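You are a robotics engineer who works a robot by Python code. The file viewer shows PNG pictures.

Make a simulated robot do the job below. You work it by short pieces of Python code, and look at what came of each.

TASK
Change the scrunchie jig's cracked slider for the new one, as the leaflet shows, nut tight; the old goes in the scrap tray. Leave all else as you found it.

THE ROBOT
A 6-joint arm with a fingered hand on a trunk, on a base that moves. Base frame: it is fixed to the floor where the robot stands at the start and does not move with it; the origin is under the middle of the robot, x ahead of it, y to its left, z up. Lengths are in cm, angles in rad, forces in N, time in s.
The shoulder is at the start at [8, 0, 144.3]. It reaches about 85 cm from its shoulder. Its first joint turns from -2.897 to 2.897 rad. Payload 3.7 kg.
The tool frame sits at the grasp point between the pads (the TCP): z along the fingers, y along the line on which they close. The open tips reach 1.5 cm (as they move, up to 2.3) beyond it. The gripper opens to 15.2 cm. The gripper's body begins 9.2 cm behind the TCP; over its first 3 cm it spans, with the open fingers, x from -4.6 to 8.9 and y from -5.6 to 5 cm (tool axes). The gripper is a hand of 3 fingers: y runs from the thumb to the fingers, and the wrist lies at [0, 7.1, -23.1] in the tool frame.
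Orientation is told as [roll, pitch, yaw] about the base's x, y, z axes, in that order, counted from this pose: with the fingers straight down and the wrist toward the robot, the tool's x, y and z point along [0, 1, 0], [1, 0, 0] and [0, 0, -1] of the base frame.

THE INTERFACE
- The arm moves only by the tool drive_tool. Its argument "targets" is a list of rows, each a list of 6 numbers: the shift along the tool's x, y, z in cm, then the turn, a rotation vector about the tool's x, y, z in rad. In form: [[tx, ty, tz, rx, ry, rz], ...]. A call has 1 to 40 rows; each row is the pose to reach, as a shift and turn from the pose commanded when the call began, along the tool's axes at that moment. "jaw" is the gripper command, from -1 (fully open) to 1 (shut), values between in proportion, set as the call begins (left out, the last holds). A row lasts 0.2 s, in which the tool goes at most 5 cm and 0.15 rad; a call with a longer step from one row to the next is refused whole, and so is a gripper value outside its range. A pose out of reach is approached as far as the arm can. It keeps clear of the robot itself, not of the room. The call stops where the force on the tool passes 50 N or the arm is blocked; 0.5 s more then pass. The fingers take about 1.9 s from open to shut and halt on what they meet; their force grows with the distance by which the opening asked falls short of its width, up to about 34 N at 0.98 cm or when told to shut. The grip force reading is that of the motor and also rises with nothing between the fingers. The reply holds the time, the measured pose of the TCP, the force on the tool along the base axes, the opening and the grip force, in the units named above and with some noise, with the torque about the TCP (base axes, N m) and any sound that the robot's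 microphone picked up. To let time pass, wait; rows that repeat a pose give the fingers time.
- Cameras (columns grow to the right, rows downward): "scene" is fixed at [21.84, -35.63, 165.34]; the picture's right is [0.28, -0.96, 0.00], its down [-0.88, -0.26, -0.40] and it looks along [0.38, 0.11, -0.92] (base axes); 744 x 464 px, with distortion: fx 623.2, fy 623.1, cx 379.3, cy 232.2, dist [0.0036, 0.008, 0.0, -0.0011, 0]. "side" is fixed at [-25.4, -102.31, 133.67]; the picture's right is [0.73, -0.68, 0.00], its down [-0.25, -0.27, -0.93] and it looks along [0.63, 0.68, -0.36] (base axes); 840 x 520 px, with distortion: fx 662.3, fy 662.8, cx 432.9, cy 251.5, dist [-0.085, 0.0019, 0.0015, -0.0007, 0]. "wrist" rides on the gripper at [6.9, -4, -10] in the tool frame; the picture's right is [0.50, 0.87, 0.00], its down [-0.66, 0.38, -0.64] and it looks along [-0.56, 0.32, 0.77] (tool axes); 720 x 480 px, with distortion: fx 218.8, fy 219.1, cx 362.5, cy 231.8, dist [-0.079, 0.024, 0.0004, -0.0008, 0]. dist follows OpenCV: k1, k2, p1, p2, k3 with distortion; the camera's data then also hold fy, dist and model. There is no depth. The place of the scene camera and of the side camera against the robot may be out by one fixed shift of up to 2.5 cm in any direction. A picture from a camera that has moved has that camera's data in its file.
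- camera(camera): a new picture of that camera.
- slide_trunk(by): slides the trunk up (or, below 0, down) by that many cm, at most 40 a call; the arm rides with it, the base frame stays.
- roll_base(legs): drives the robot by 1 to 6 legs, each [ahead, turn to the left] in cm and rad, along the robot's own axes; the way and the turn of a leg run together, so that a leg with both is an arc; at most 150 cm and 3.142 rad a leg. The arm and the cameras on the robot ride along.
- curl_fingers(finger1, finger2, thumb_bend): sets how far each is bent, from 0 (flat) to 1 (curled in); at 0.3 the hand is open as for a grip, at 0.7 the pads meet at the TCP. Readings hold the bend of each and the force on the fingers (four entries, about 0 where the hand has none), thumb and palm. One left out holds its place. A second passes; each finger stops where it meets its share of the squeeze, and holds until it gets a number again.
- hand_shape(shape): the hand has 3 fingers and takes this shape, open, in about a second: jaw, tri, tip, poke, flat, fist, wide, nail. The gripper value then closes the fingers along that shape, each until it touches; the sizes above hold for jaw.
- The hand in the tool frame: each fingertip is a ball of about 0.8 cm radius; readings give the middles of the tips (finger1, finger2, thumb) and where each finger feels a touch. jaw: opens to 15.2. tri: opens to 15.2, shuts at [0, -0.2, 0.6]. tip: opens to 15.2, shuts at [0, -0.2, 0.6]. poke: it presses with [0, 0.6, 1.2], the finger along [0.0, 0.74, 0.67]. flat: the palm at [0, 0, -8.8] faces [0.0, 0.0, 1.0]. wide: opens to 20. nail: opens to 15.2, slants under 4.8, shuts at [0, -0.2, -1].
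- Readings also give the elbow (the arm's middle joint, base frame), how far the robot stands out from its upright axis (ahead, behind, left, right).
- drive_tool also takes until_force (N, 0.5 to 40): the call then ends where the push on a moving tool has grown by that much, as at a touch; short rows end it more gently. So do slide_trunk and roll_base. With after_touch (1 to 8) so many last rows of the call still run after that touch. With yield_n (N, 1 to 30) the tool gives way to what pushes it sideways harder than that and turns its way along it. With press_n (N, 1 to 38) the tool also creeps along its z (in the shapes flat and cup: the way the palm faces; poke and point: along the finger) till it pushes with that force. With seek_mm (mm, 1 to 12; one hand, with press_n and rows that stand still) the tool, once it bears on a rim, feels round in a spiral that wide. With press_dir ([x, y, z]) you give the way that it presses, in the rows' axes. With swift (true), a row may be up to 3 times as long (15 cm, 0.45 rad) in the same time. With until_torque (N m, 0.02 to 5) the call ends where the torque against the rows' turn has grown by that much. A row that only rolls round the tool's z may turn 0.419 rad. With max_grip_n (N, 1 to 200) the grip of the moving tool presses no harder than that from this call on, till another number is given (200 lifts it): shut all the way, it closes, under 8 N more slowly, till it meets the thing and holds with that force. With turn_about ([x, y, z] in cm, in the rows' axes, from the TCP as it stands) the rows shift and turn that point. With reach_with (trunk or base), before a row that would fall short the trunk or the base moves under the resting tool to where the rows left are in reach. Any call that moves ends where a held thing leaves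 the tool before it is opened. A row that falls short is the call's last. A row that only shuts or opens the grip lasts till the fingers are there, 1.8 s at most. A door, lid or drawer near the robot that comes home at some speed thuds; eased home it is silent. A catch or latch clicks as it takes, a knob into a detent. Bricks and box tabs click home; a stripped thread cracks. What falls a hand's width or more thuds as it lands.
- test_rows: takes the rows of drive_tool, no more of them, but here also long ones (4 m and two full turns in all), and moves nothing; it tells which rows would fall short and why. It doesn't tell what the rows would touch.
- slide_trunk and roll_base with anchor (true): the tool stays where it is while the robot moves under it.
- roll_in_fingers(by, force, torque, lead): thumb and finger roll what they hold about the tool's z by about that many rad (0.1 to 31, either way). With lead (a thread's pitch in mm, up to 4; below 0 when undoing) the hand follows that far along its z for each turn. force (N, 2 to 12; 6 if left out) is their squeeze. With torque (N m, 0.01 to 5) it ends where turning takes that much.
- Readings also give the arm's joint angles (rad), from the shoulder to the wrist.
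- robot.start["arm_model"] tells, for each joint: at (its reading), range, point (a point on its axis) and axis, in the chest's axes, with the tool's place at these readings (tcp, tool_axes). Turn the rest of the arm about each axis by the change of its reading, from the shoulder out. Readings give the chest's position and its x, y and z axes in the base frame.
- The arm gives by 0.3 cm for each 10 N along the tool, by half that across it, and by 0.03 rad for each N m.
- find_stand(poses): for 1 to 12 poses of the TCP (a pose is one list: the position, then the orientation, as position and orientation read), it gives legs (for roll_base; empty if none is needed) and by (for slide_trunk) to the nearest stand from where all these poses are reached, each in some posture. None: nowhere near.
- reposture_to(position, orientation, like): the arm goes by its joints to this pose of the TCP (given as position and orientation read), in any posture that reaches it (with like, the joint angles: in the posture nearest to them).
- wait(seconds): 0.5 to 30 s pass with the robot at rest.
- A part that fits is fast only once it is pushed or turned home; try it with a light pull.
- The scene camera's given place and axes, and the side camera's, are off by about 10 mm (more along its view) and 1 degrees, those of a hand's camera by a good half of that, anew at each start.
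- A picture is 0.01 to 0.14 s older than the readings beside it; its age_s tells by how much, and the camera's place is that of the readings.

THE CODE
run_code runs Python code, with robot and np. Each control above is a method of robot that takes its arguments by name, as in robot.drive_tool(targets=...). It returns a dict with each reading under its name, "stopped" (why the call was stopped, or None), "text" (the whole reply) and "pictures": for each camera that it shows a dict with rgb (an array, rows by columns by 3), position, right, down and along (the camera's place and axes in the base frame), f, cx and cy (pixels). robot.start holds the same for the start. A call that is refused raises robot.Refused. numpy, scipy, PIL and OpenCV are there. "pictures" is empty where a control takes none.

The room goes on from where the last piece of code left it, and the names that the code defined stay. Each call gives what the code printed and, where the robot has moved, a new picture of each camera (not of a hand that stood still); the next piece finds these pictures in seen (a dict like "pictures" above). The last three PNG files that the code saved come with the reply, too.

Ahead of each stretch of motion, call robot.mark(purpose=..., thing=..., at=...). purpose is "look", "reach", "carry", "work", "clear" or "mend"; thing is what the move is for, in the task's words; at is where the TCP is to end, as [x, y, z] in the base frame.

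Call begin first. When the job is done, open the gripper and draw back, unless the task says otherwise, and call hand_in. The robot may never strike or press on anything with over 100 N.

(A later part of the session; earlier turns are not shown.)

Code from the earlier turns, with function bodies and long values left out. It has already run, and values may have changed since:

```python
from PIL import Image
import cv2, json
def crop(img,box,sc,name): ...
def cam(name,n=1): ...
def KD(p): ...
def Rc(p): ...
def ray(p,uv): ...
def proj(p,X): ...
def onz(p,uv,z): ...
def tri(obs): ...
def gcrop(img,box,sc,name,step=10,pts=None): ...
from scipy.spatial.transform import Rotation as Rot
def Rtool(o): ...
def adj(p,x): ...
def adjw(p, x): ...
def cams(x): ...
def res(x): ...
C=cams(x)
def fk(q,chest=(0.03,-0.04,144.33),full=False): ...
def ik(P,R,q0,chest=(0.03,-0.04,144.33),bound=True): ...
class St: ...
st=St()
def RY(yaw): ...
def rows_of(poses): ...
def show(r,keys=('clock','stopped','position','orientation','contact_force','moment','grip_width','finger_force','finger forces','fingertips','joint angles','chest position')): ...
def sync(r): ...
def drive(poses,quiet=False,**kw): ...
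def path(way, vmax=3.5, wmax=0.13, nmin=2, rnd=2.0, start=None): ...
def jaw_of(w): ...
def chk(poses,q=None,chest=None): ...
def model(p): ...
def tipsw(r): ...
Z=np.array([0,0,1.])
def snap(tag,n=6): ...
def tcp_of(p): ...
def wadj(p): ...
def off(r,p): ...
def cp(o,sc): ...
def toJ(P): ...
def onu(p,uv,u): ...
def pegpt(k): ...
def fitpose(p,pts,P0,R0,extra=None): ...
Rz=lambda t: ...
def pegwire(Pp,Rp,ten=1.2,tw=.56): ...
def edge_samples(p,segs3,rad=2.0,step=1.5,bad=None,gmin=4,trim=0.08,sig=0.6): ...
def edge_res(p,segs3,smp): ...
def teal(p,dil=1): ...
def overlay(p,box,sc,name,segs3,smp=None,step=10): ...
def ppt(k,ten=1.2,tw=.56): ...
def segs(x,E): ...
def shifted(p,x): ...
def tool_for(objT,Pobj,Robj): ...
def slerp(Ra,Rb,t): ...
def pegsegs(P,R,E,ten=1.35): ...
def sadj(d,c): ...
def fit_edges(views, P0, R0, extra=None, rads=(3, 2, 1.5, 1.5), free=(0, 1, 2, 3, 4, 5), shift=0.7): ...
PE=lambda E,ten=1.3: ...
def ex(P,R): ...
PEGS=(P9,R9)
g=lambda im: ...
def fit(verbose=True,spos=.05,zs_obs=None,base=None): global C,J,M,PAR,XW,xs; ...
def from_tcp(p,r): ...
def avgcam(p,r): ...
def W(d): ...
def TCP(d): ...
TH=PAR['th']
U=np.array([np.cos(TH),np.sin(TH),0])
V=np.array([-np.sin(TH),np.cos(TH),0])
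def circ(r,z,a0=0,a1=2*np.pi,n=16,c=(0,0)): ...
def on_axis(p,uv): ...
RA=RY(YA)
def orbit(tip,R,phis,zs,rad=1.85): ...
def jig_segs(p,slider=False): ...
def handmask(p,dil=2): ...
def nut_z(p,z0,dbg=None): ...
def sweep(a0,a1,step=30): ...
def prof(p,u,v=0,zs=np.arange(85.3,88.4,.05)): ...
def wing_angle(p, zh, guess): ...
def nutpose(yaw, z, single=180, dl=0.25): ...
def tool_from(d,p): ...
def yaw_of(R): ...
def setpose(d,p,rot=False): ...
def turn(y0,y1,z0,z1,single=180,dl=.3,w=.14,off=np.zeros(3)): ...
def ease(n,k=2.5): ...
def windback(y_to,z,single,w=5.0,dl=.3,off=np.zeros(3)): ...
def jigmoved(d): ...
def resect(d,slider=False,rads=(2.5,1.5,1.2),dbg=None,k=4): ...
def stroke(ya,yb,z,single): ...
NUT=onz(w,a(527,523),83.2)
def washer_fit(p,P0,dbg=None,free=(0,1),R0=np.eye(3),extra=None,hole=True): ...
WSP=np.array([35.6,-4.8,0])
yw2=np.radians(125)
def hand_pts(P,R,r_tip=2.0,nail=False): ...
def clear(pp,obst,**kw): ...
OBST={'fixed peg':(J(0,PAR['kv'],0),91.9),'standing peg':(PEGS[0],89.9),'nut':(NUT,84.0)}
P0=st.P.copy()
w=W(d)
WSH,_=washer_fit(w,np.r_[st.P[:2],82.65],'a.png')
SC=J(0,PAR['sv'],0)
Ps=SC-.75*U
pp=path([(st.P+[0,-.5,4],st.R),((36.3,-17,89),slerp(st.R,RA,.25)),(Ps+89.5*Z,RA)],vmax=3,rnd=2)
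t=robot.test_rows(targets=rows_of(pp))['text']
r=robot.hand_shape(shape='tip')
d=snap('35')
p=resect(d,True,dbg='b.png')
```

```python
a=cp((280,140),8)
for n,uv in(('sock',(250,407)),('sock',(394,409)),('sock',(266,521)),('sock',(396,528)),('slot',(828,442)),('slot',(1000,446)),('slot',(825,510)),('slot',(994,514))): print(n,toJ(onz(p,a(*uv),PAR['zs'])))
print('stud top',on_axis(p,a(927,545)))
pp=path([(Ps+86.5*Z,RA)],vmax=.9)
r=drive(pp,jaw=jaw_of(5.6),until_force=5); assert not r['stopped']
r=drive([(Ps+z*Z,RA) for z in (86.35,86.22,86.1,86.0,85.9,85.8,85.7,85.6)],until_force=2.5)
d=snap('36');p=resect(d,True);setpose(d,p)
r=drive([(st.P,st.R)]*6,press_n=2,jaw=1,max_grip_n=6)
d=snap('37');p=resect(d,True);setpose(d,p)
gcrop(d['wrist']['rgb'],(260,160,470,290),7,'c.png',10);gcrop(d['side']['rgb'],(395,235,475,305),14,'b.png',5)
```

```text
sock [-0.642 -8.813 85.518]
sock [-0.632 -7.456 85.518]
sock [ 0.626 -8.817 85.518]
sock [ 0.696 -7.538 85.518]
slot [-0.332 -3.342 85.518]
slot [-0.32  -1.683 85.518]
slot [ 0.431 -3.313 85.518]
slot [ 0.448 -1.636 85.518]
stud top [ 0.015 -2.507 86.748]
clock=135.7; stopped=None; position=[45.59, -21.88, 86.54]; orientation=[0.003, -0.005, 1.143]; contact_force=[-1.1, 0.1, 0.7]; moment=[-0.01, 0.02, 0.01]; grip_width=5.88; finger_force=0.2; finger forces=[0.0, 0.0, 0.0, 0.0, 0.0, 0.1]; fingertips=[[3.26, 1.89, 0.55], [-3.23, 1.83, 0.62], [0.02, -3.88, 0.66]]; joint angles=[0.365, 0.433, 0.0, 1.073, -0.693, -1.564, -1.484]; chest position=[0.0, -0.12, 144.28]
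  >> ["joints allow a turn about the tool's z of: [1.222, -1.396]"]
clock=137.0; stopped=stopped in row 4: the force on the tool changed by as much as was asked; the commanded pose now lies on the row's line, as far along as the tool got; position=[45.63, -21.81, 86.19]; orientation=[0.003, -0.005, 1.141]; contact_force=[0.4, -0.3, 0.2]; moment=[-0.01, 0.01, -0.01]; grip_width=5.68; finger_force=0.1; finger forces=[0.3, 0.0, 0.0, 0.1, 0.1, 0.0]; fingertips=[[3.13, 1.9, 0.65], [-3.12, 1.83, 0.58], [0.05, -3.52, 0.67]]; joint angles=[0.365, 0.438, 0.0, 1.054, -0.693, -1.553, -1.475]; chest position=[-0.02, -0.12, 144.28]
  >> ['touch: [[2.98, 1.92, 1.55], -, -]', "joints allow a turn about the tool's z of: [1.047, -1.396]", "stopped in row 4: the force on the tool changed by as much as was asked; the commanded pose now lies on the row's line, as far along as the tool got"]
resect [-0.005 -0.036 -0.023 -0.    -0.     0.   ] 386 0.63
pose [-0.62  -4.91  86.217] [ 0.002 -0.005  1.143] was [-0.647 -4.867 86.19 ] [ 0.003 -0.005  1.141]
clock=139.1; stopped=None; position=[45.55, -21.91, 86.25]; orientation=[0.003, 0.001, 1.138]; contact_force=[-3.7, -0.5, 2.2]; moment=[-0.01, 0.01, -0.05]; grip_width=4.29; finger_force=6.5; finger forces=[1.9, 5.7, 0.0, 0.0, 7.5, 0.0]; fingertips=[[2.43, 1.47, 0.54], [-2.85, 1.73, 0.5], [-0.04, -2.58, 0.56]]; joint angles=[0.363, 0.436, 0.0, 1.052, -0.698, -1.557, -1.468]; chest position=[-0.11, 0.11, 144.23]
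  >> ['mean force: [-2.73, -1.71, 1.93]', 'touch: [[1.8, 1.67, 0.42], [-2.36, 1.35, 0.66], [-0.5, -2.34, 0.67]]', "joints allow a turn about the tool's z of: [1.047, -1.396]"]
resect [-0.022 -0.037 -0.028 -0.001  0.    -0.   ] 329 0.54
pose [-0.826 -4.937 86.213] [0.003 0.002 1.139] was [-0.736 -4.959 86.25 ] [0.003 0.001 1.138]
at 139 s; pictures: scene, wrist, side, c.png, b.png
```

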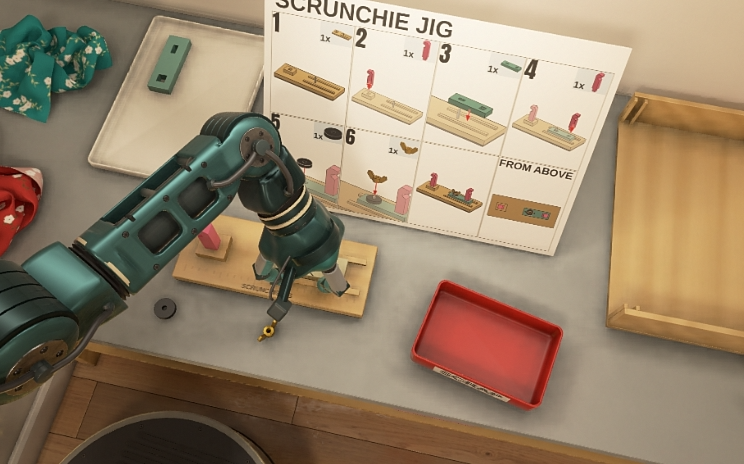

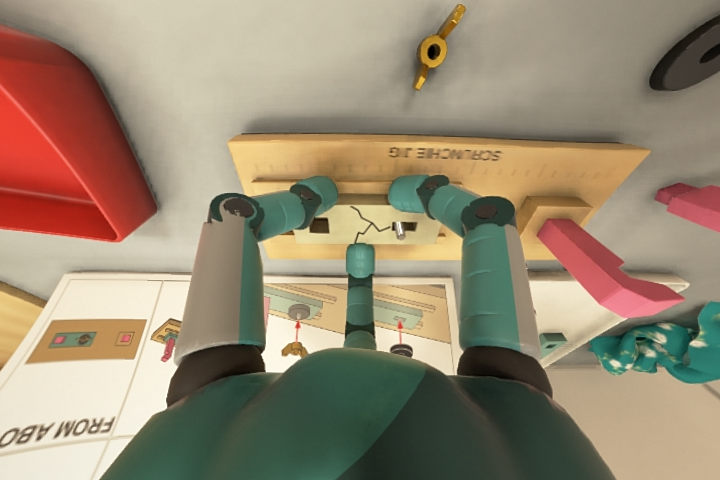

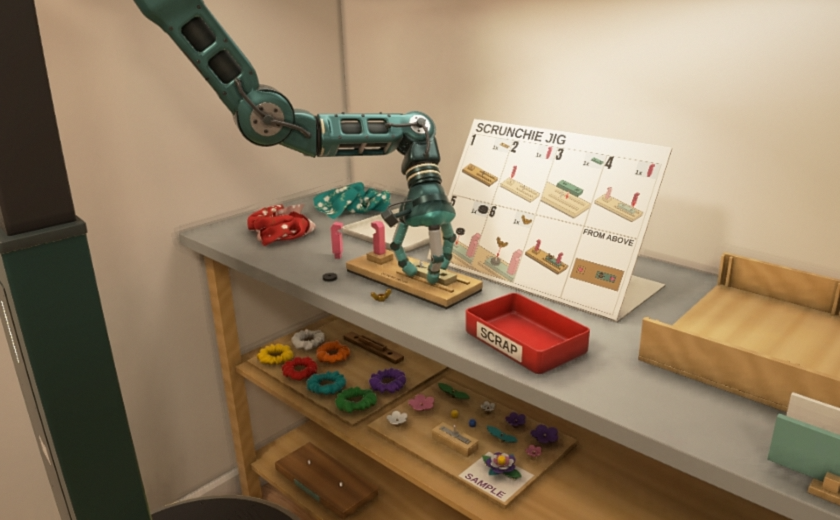

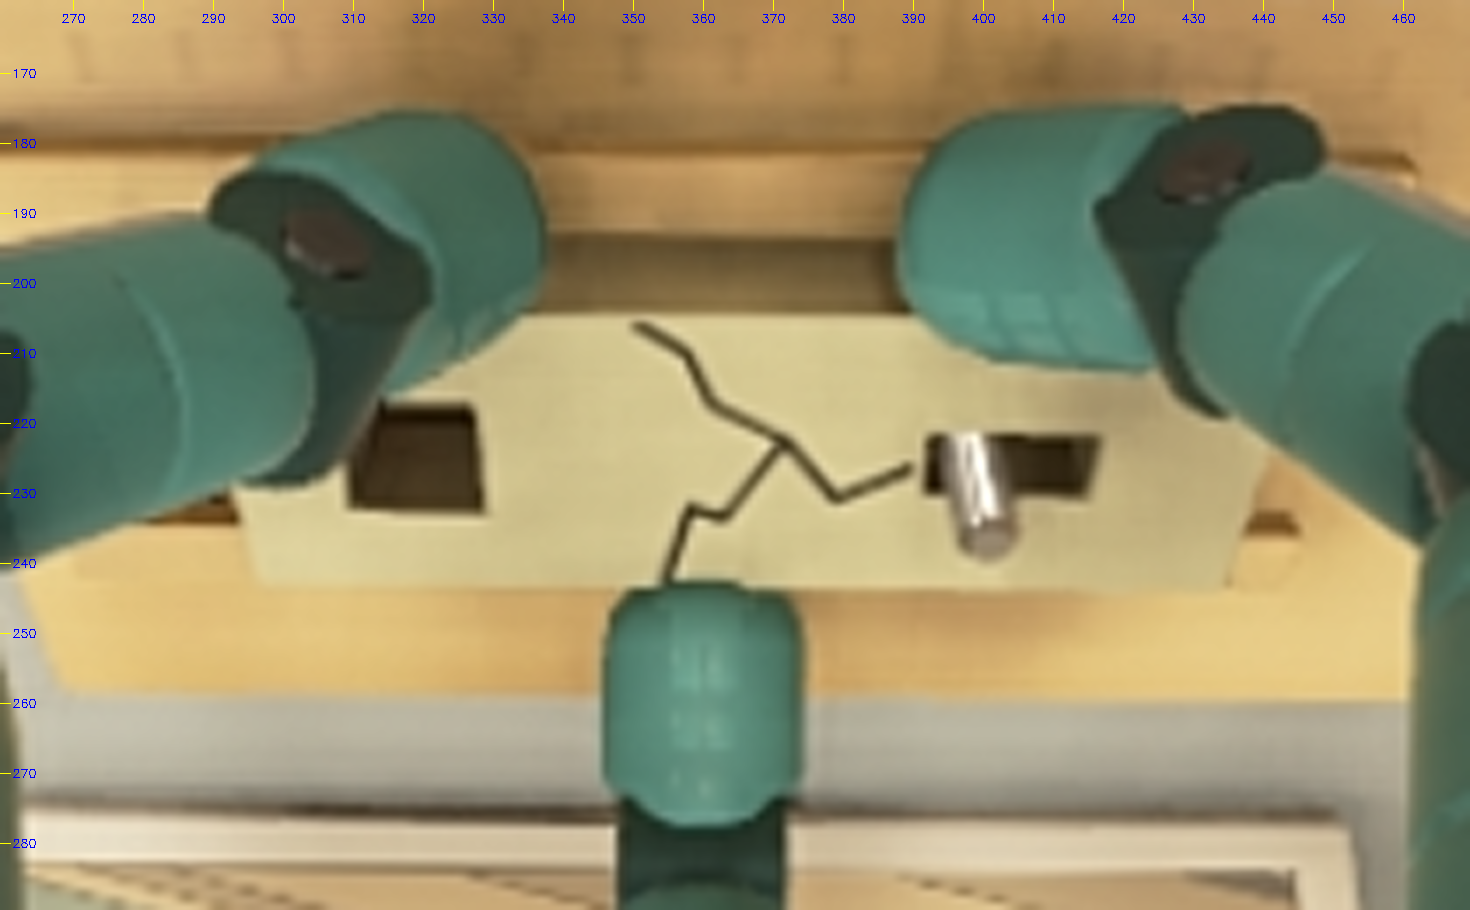

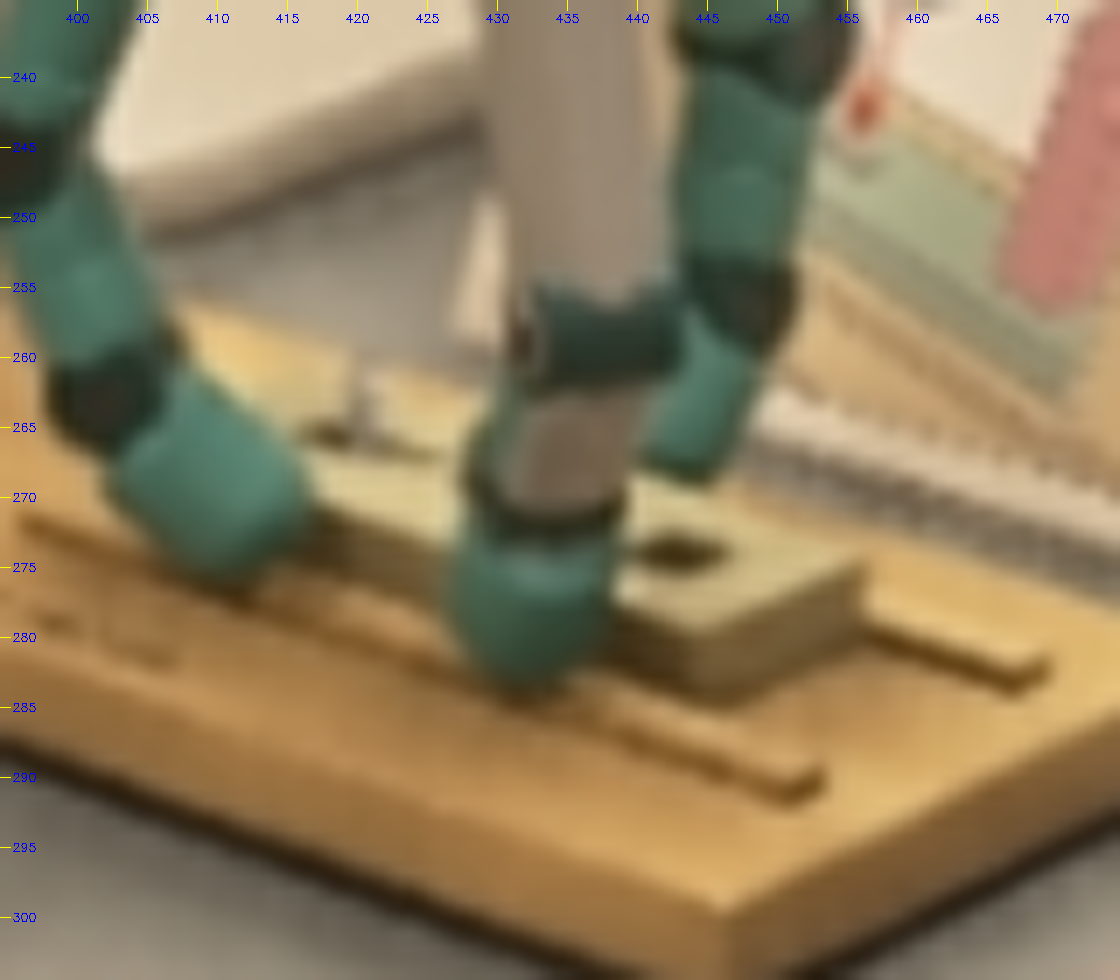

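```python
robot.mark(purpose='carry',thing="cracked slider: to the scrap tray",at=[42.5,-46,84.2])
P0=st.P-0.1*U-0.03*V
r=drive([(P0+z*Z,st.R) for z in (0.05,.25,.6,1.1,1.7,2.3,2.8,3.2,3.4)],until_force=6)
d=snap('38');p=resect(d,False);setpose(d,p);jigmoved(d)
gcrop(d['wrist']['rgb'],(260,160,470,290),7,'c.png',10);gcrop(d['side']['rgb'],(395,225,475,305),14,'b.png',5)
```

```text
clock=140.9; stopped=stopped in row 6: the held thing left the tool; the commanded pose is now the measured one; position=[45.65, -21.87, 87.6]; orientation=[0.003, -0.001, 1.14]; contact_force=[0.3, 0.2, 0.1]; moment=[-0.03, 0.01, 0.02]; grip_width=3.1; finger_force=5.9; finger forces=[0.0, 0.1, 0.0, 0.0, 0.0, 0.0]; fingertips=[[1.72, 1.03, 0.28], [-1.85, 0.9, 0.3], [-0.01, -1.49, 0.25]]; joint angles=[0.365, 0.428, 0.0, 1.127, -0.698, -1.604, -1.511]; chest position=[-0.14, 0.04, 144.26]
  >> ["joints allow a turn about the tool's z of: [4.712, -1.222]", 'stopped in row 6: the held thing left the tool; the commanded pose is now the measured one']
resect [ 0.008 -0.02   0.047 -0.001 -0.001  0.   ] 318 0.35
pose [-0.672 -4.972 87.677] [0.002 0.    1.141] was [-0.633 -4.929 87.6  ] [ 0.003 -0.001  1.14 ]
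[ 0.1  -0.13] [-0.05  0.3 ]
at 142 s; pictures: scene, wrist, side, c.png, b.png
```

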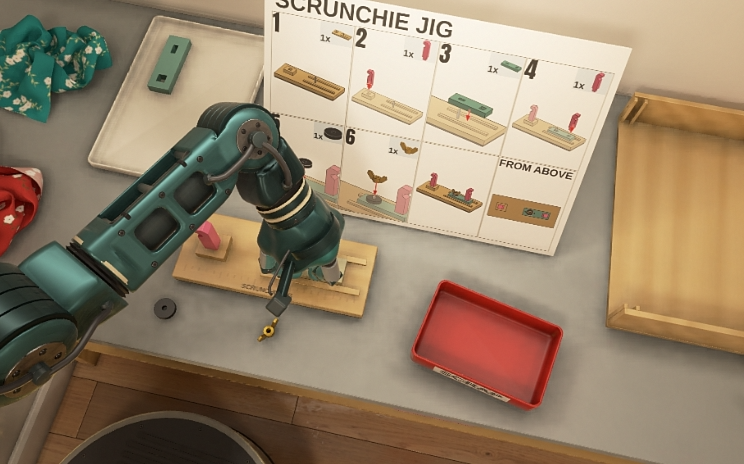

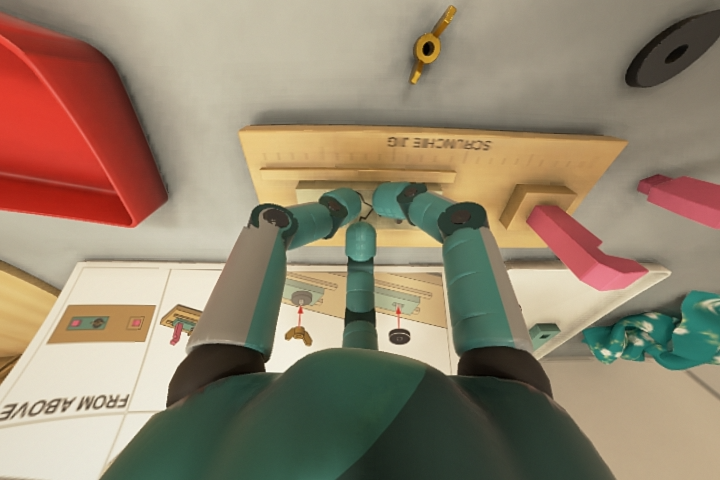

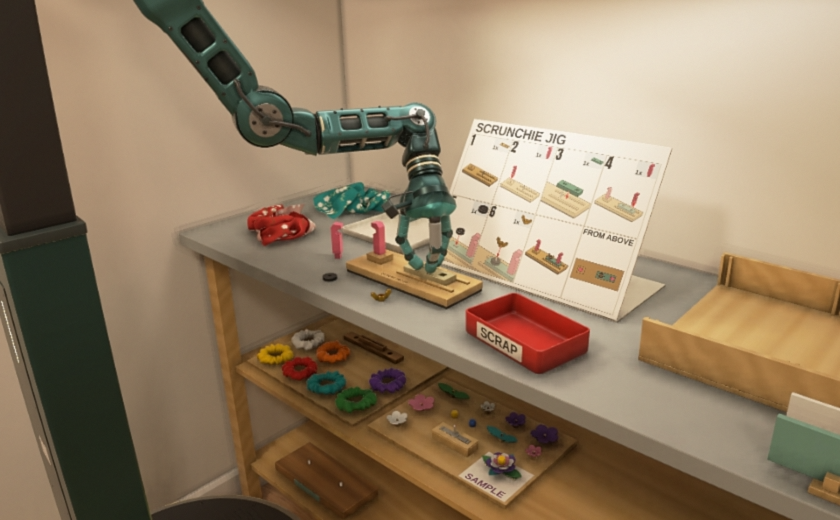

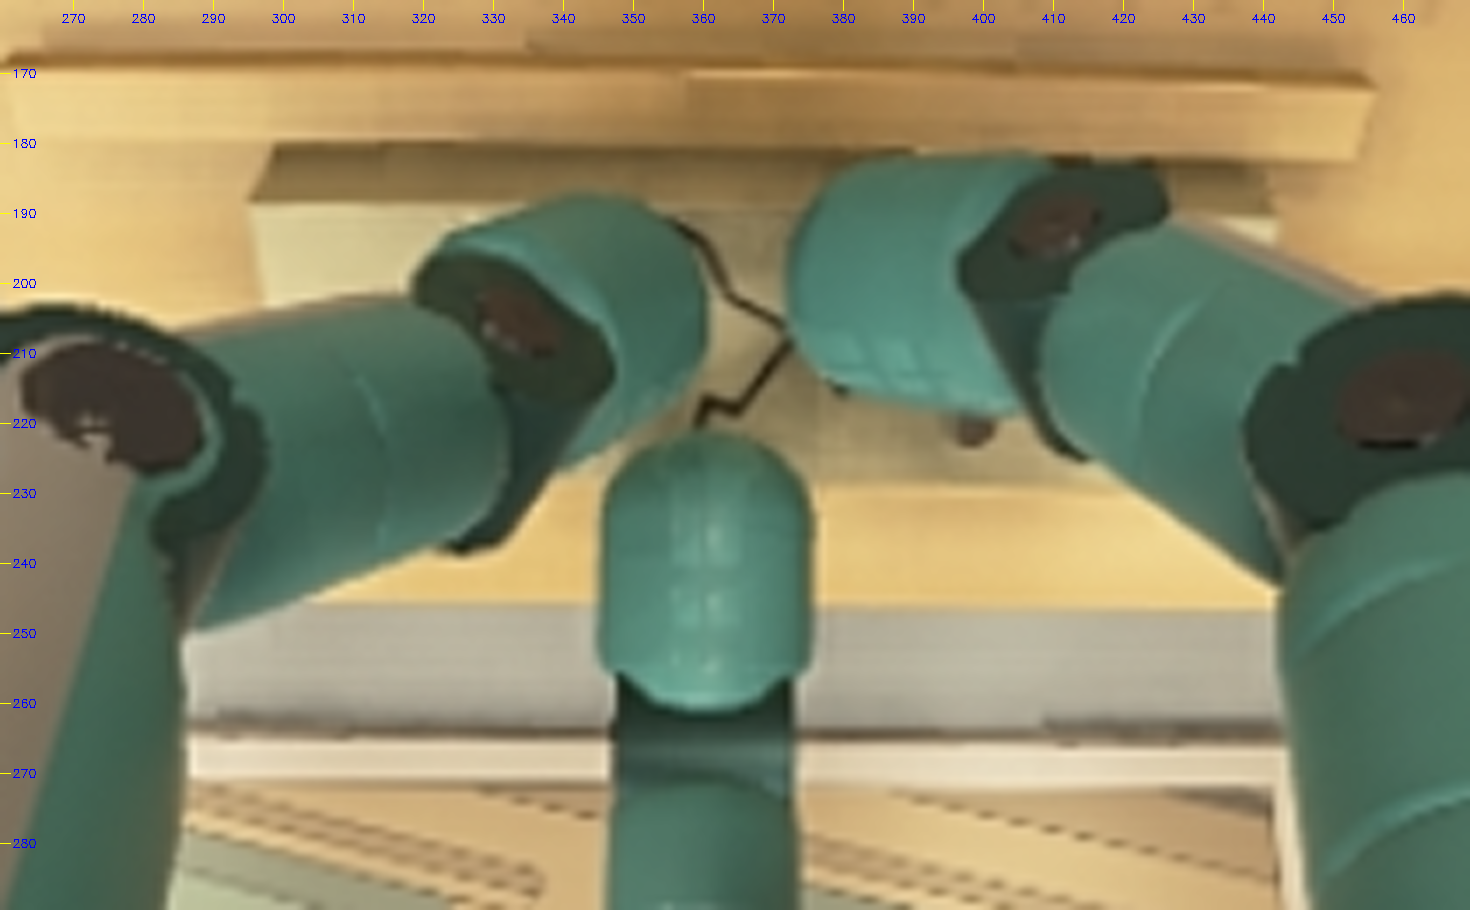

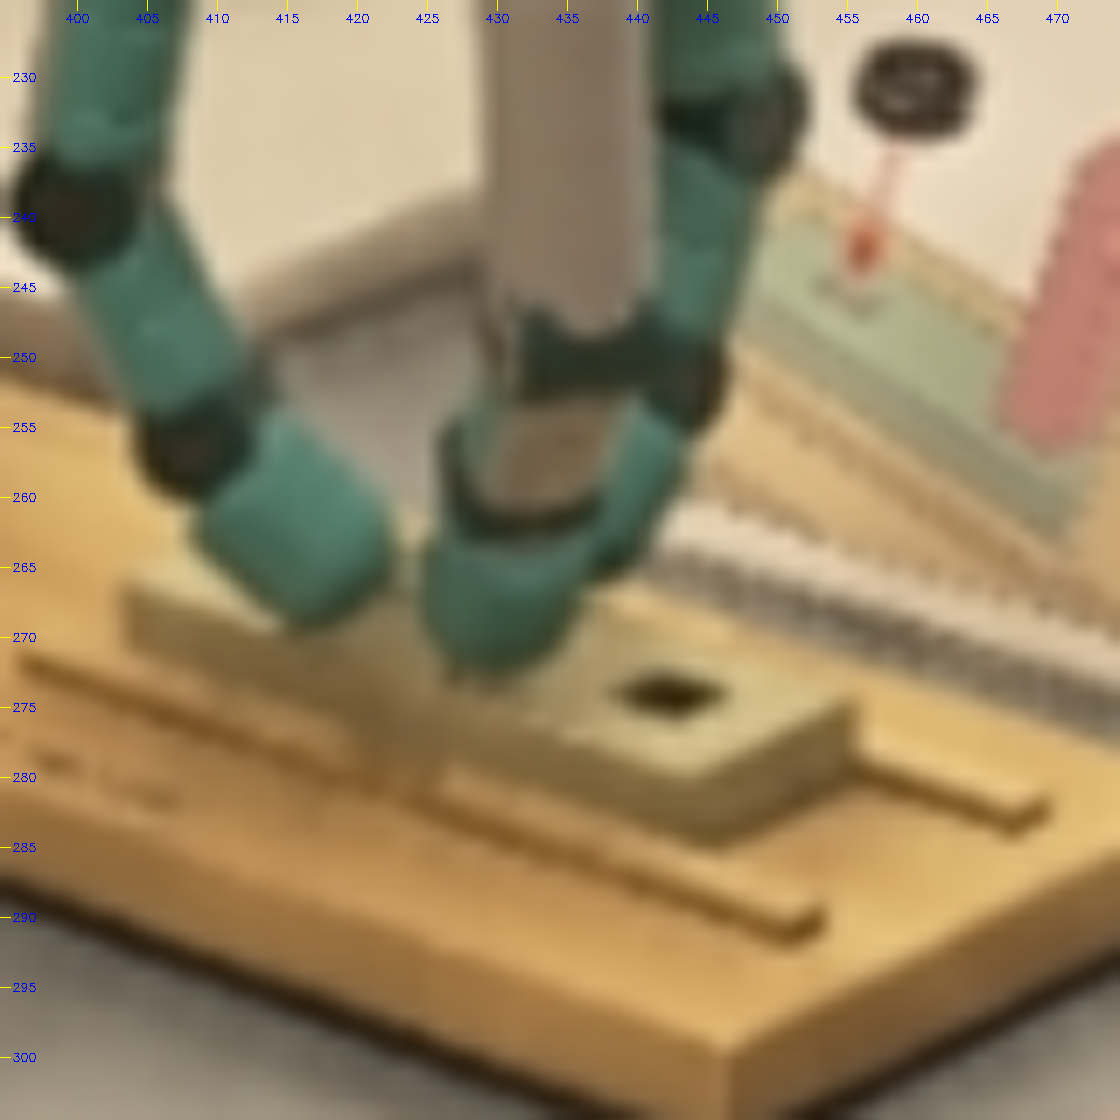

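```python
robot.mark(purpose='mend',thing="cracked slider: grip again with the nail pinch",at=J(0,-7.4,84.5).round(2).tolist())
RW=RY(TH+np.pi/2)
r=drive(path([(J(0,-7.4,88.6),RW)],vmax=1.5))
r=robot.hand_shape(shape='nail');st.r=r
d=snap('39');p=resect(d,False);setpose(d,p)
# slider model: origin at top centre, x across, y along (toward the slot)
sw,sl,sh=1.683,4.95,1.41
def rect(x0,x1,y0,y1,z=0):
    c=[np.array(q) for q in((x0,y0,z),(x1,y0,z),(x1,y1,z),(x0,y1,z))];return [(c[i],c[(i+1)%4]) for i in range(4)]
SL_TOP=rect(-sw,sw,-sl,sl);SL_HOLES=rect(-.655,.655,-3.18-.655,-3.18+.655)+rect(-.38,.38,2.48-.83,2.48+.83)
def slider_fit(p,P0,R0,free=(0,1,5),dbg=None,extra=None,rads=(4,2.5,1.5,1.2),bottom=False,bad=None,sc=7):
    sg=SL_TOP+SL_HOLES
    if bottom:
        c=R0.T@(np.array(p['position'])-P0);B=rect(-sw,sw,-sl,sl,-sh)
        sg=sg+[B[i] for i,v in enumerate((c[1]<-sl-1,c[0]>sw+1,c[1]>sl+1,c[0]<-sw-1)) if v]
    P,R,ps,sg,sm=fit_edges([(p,sg,teal(p) if bad is None else bad,.4,False)],P0,R0,extra,rads=rads,free=free)
    if dbg:
        q=proj(p,[P+R@a_ for a_,b_ in SL_TOP]);lo=np.maximum(q.min(0)-25,0).astype(int);hi=np.minimum(q.max(0)+25,[719,479]).astype(int)
        overlay(p,(lo[0],lo[1],hi[0],hi[1]),sc,dbg,sg[0],sm[0],10)
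    return P,R
Po,Ro=slider_fit(p,J(0,PAR['sv']+.45,PAR['zs']),Rz(TH),dbg='a.png');print(toJ(Po),Rot.from_matrix(Ro).as_euler('xyz'))
for uv in((441,280),(563,329),(537,409),(411,358)): print(onz(C['sc'],uv,86))
for uv in((466,309),(514,292),(589,329),(540,352)): print(onz(C['sd'],uv,86))
print(tri([(C['sc'],(412,357)),(C['sd'],(466.5,309.5))]),tri([(C['sc'],(562,330)),(C['sd'],(589,329.5))]))
```

```text
clock=143.5; stopped=None; position=[46.37, -24.37, 88.69]; orientation=[0.004, 0.0, 1.658]; contact_force=[0.3, -0.3, 0.4]; moment=[0.0, 0.0, 0.01]; grip_width=0.0; finger_force=5.7; finger forces=[0.0, 0.1, 0.0, 0.0, 0.0, 0.1]; fingertips=[[0.73, 0.39, 0.6], [-0.74, 0.39, 0.64], [-0.05, -0.62, 0.75]]; joint angles=[0.428, 0.36, 0.0, 1.272, -0.621, -1.3, -2.021]; chest position=[-0.15, 0.05, 144.26]
  >> ["joints allow a turn about the tool's z of: [1.571, -0.698]"]
resect [ 0.004  0.025 -0.004  0.001  0.     0.   ] 213 0.27
pose [-0.141 -7.419 88.656] [0.003 0.    1.659] was [-0.  -7.4 88.6] [0.    0.    1.662]
n [278] med 0.3 sd [0.003 0.005 0.001] shift []
[ 0.078 -4.438 85.518] [0.    0.    0.091]
[ 49.143 -38.821  86.   ]
[ 47.494 -55.364  86.   ]
[ 36.787 -54.135  86.   ]
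[ 38.172 -37.863  86.   ]
[ 39.065 -37.878  86.   ]
[ 49.177 -39.027  86.   ]
[ 47.226 -55.246  86.   ]
[ 36.866 -54.386  86.   ]
(array([ 38.524, -38.128,  86.131]), [0.28, 0.28]) (array([ 47.319, -55.25 ,  85.903]), [0.05, 0.05])
at 145 s; pictures: scene, wrist, side, a.png
```

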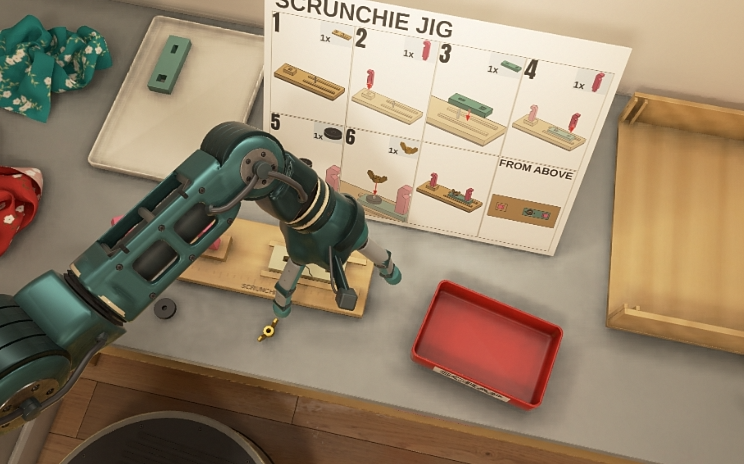

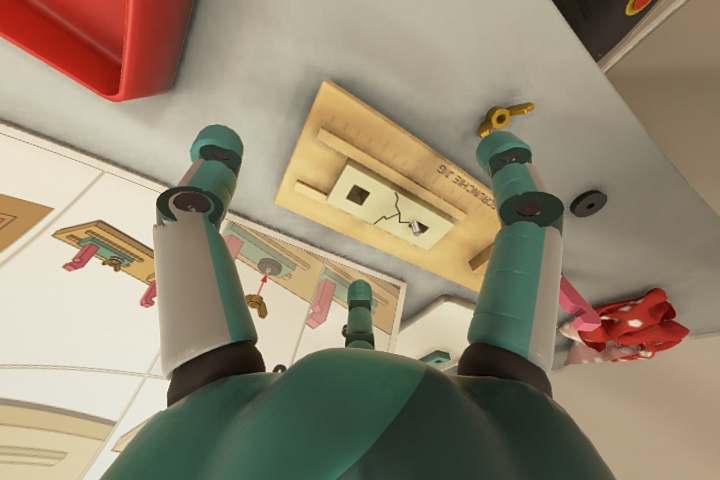

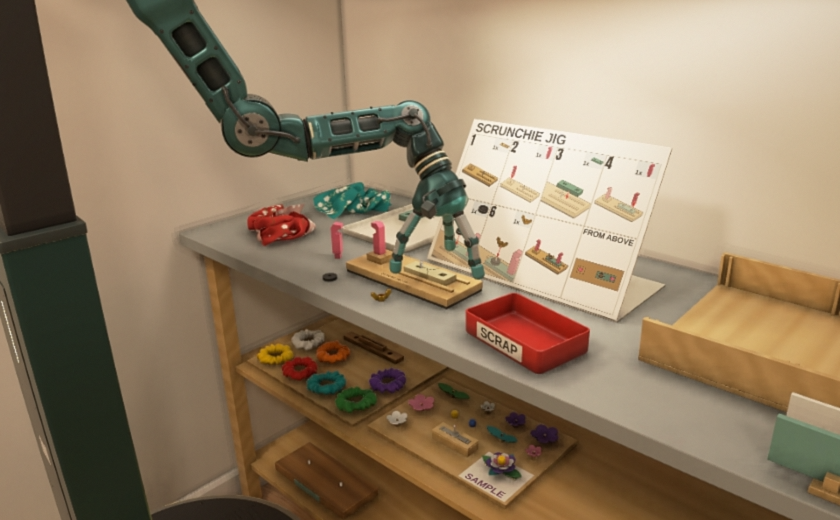

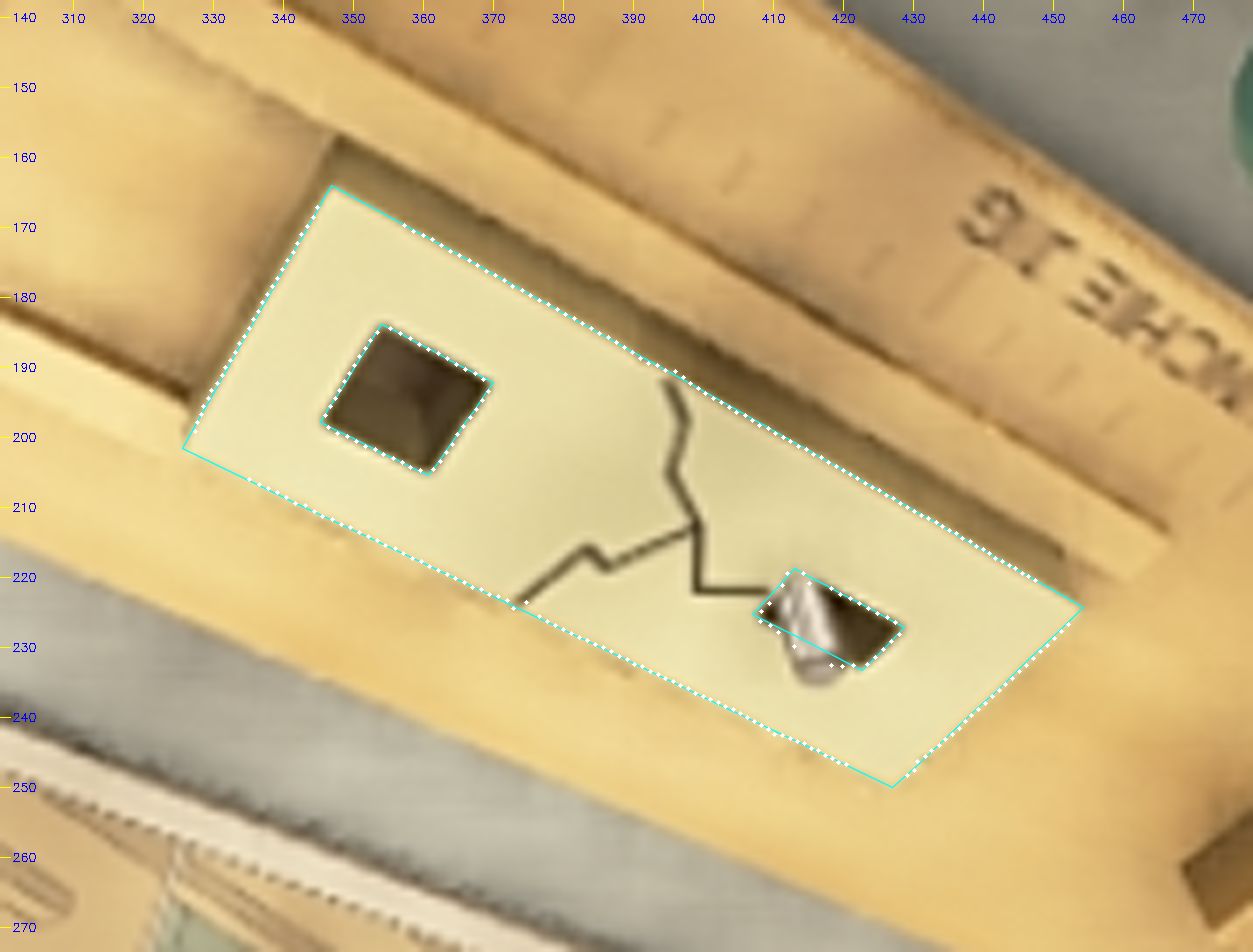

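```python
Pe=J(0.07,-7.33,0)
pp=path([(Pe+87.2*Z,RW)],vmax=.4)
r=drive(pp,jaw=jaw_of(4.7),max_grip_n=200)
print(r['grip_width'])
if r['grip_width']>5: r=drive([(st.P,st.R)]*2)
pp=path([(Pe+84.9*Z,RW)],vmax=.9)
r=drive(pp,until_force=4); assert not r['stopped']
r=drive([(Pe+z*Z,RW) for z in (84.75,84.62,84.5,84.4,84.3,84.2,84.1,84.0)],until_force=2.5)
d=snap('40');p=resect(d,False);setpose(d,p)
Po,Ro=slider_fit(p,Po,Ro,dbg='a.png');print(toJ(Po),Rot.from_matrix(Ro).as_euler('xyz'))
gcrop(d['side']['rgb'],(395,235,485,305),12,'b.png',5)
```

```text
clock=146.3; stopped=None; position=[46.68, -24.19, 87.15]; orientation=[0.004, 0.0, 1.657]; contact_force=[-0.6, 0.0, -1.0]; moment=[-0.02, -0.04, -0.01]; grip_width=6.19; finger_force=0.0; finger forces=[0.0, 0.1, 0.0, 0.1, 0.0, 0.1]; fingertips=[[2.91, 1.69, -0.78], [-2.86, 1.72, -0.73], [-0.02, -4.5, 0.52]]; joint angles=[0.422, 0.37, 0.0, 1.197, -0.635, -1.251, -1.976]; chest position=[-0.14, 0.05, 144.26]
  >> ["joints allow a turn about the tool's z of: [1.222, -0.698]"]
6.19
clock=147.3; stopped=None; position=[46.67, -24.2, 87.17]; orientation=[0.004, 0.002, 1.657]; contact_force=[0.5, 0.2, 0.1]; moment=[0.02, 0.0, 0.01]; grip_width=4.79; finger_force=0.1; finger forces=[0.0, 0.1, 0.1, 0.0, 0.0, 0.0]; fingertips=[[2.66, 1.65, -1.01], [-2.74, 1.63, -0.93], [0.03, -3.22, -0.91]]; joint angles=[0.422, 0.37, 0.0, 1.199, -0.634, -1.251, -1.976]; chest position=[-0.15, 0.05, 144.26]
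  >> ['mean force: [0.12, -0.03, 0.06]', "joints allow a turn about the tool's z of: [1.222, -0.698]"]
clock=148.8; stopped=None; position=[46.69, -24.18, 84.81]; orientation=[0.004, 0.0, 1.657]; contact_force=[0.6, 0.4, 0.0]; moment=[0.0, 0.0, 0.0]; grip_width=4.79; finger_force=0.1; finger forces=[0.1, 0.0, 0.0, 0.1, 0.1, 0.1]; fingertips=[[2.66, 1.65, -1.01], [-2.74, 1.63, -0.93], [-0.06, -3.16, -0.98]]; joint angles=[0.422, 0.386, 0.0, 1.084, -0.656, -1.175, -1.913]; chest position=[-0.14, 0.05, 144.26]
  >> ["joints allow a turn about the tool's z of: [1.047, -0.698]"]
clock=150.5; stopped=stopped in row 6: the force on the tool changed by as much as was asked; the commanded pose now lies on the row's line, as far along as the tool got; position=[46.69, -24.18, 84.55]; orientation=[0.004, 0.0, 1.657]; contact_force=[-0.2, -0.4, 2.2]; moment=[0.03, -0.03, 0.0]; grip_width=4.78; finger_force=0.1; finger forces=[1.2, 0.9, 0.0, 0.1, 0.0, 0.0]; fingertips=[[2.66, 1.65, -1.01], [-2.74, 1.63, -0.93], [-0.06, -3.16, -0.98]]; joint angles=[0.422, 0.389, 0.0, 1.068, -0.66, -1.162, -1.904]; chest position=[-0.17, 0.06, 144.26]
  >> ['touch: [[2.34, 1.37, -0.18], [-2.28, 1.41, -0.25], -]', "joints allow a turn about the tool's z of: [0.873, -0.698]", "stopped in row 6: the force on the tool changed by as much as was asked; the commanded pose now lies on the row's line, as far along as the tool got"]
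resect [-0.007 -0.007  0.031 -0.    -0.     0.   ] 165 0.38
pose [ 0.127 -7.341 84.551] [ 0.003 -0.001  1.659] was [ 0.192 -7.324 84.55 ] [0.004 0.    1.657]
n [323] med 0.31 sd [0.003 0.003 0.001] shift []
[ 0.099 -4.438 85.518] [0.    0.    0.092]
at 151 s; pictures: scene, wrist, side, a.png, b.png
```

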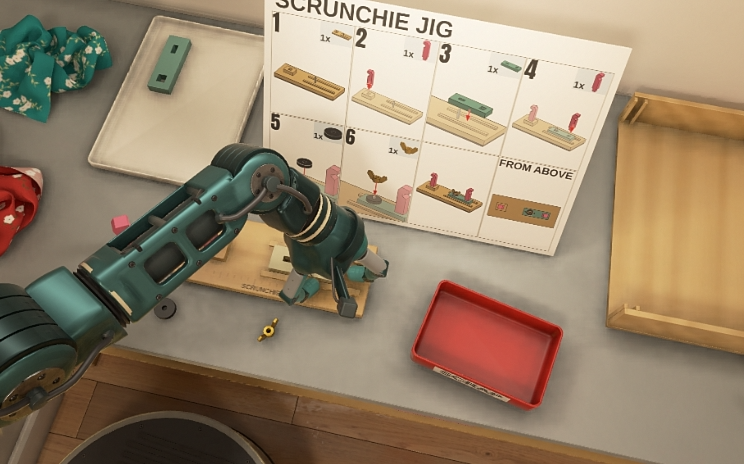

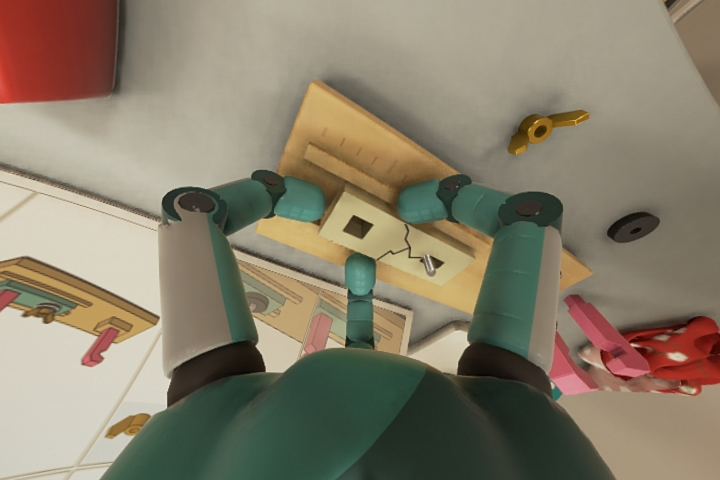

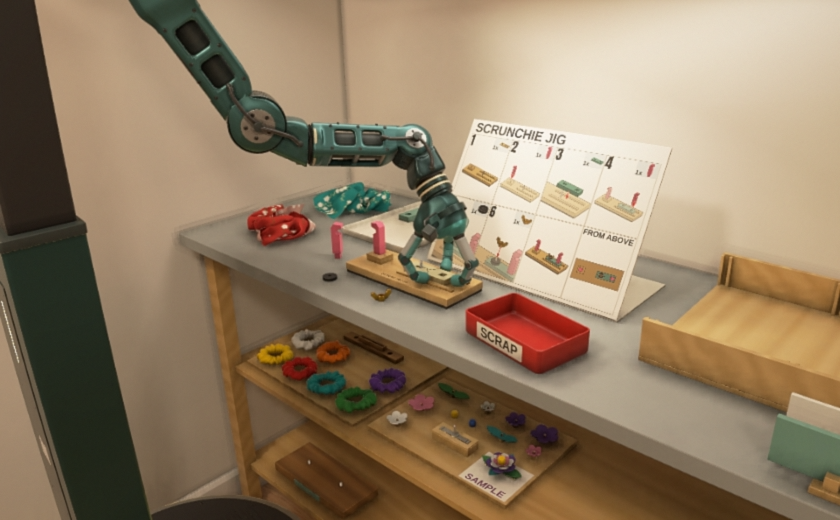

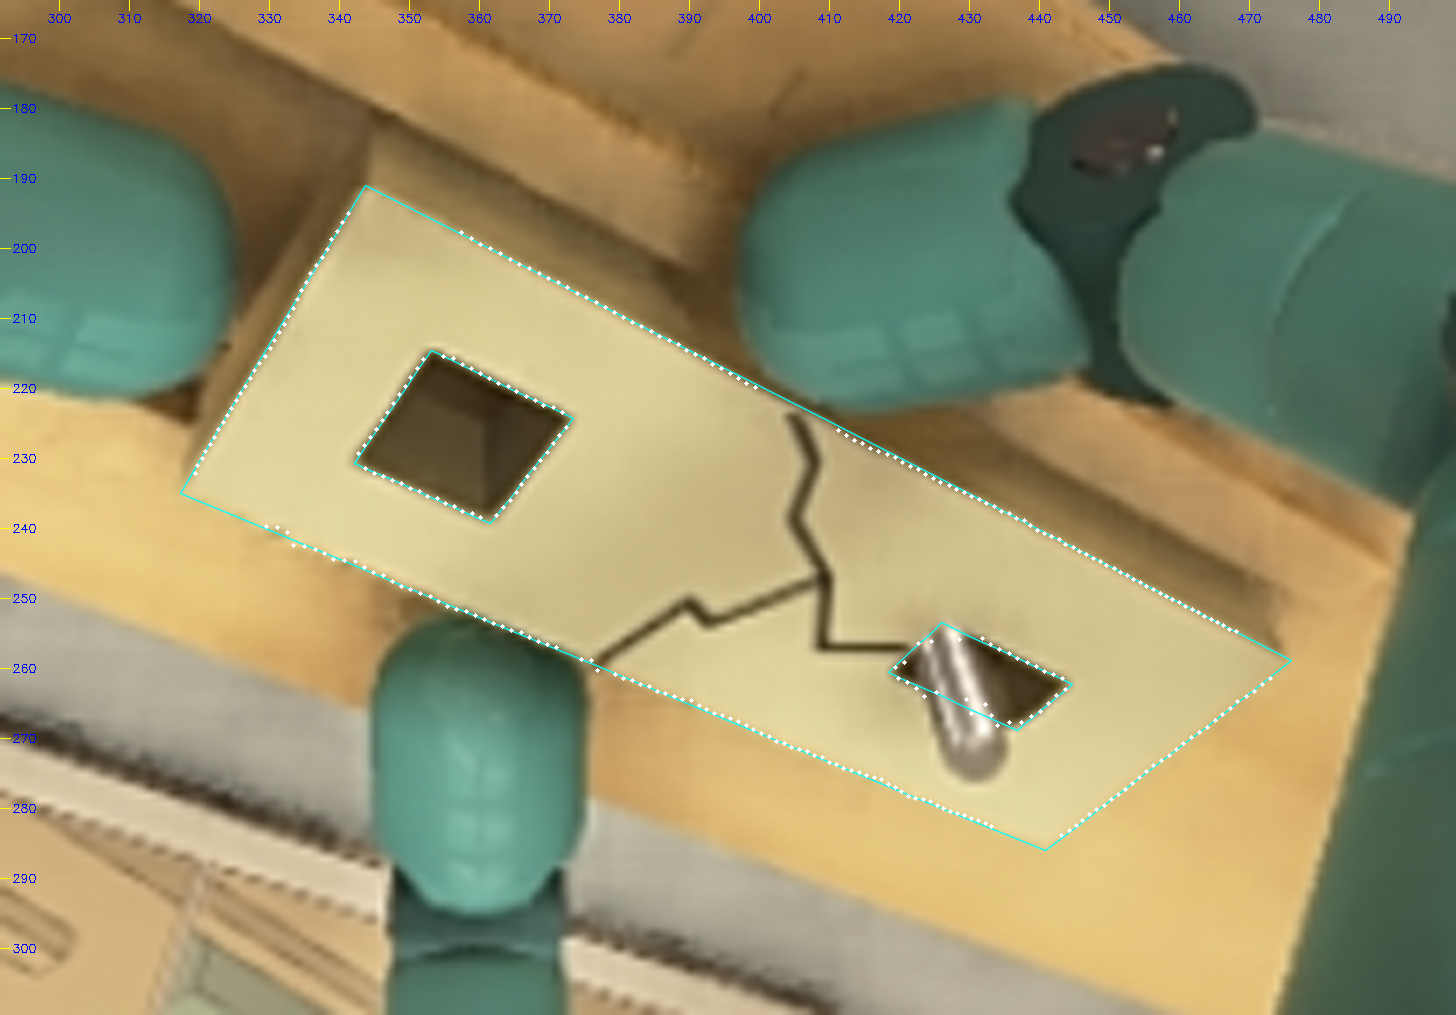

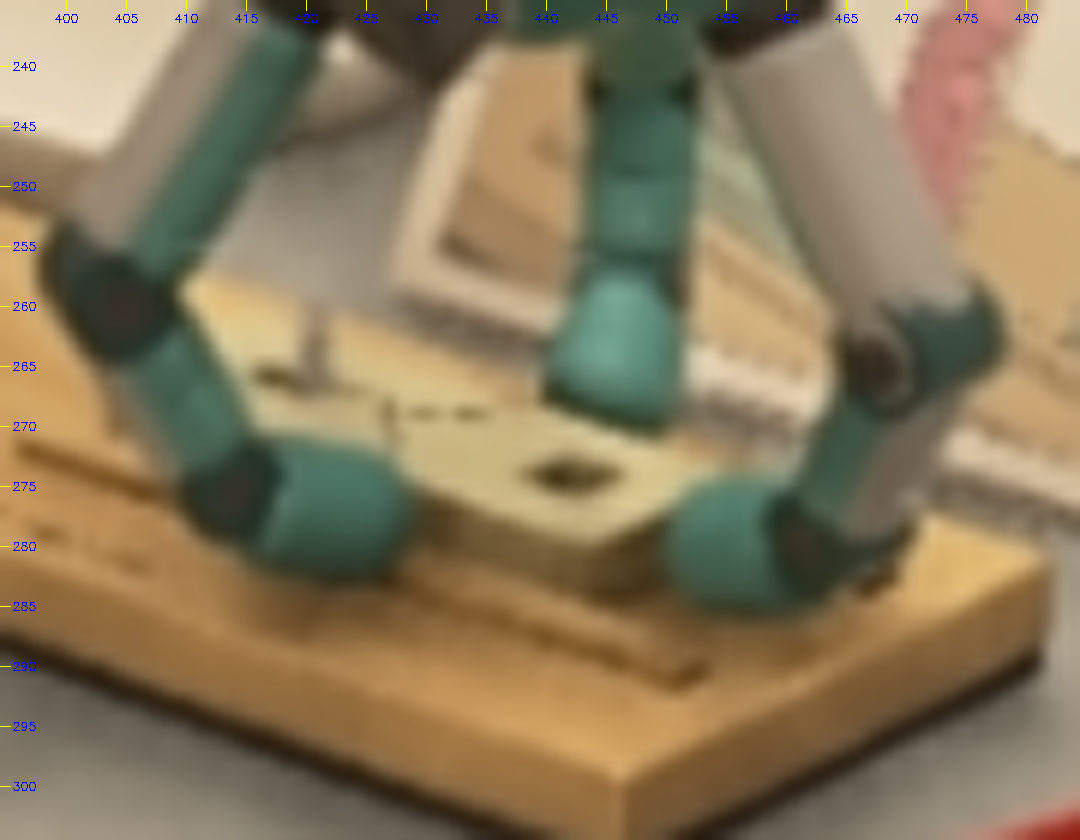

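```python
import inspect
print(st.P, yaw_of(st.R))
```

```text
[ 46.627 -24.203  84.551] [0.004 0.    1.657]
at 151 s; pictures: none, as the robot has not moved
```

```python
d=snap('41')
Image.fromarray(cv2.resize(d['wrist']['rgb'],None,fx=2,fy=2,interpolation=cv2.INTER_CUBIC)).save('a.png')
Image.fromarray(cv2.resize(d['scene']['rgb'],None,fx=2,fy=2,interpolation=cv2.INTER_CUBIC)).save('b.png')
Image.fromarray(cv2.resize(d['side']['rgb'],None,fx=2,fy=2,interpolation=cv2.INTER_CUBIC)).save('c.png')
show(st.r)
print([toJ(np.array(t)) for t in st.r['fingertips']] if isinstance(st.r['fingertips'],list) else st.r['fingertips'])
print(OBST)
```

```text
clock=150.5; stopped=stopped in row 6: the force on the tool changed by as much as was asked; the commanded pose now lies on the row's line, as far along as the tool got; position=[46.69, -24.18, 84.55]; orientation=[0.004, 0.0, 1.657]; contact_force=[-0.2, -0.4, 2.2]; moment=[0.03, -0.03, 0.0]; grip_width=4.78; finger_force=0.1; finger forces=[1.2, 0.9, 0.0, 0.1, 0.0, 0.0]; fingertips=[[2.66, 1.65, -1.01], [-2.74, 1.63, -0.93], [-0.06, -3.16, -0.98]]; joint angles=[0.422, 0.389, 0.0, 1.068, -0.66, -1.162, -1.904]; chest position=[-0.17, 0.06, 144.26]
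  >> ['touch: [[2.34, 1.37, -0.18], [-2.28, 1.41, -0.25], -]', "joints allow a turn about the tool's z of: [0.873, -0.698]", "stopped in row 6: the force on the tool changed by as much as was asked; the commanded pose now lies on the row's line, as far along as the tool got"]
[array([-41.296,  22.417,  -1.01 ]), array([-46.676,  22.89 ,  -0.93 ]), array([-44.444,  17.876,  -0.98 ])]
{'fixed peg': (array([45.054, -8.435,  0.   ]), 91.9), 'standing peg': (array([42.789,  2.864, 83.111]), 89.9), 'nut': (array([ 36.776, -19.242,  83.2  ]), 84.0)}
at 151 s; pictures: a.png, b.png, c.png
```

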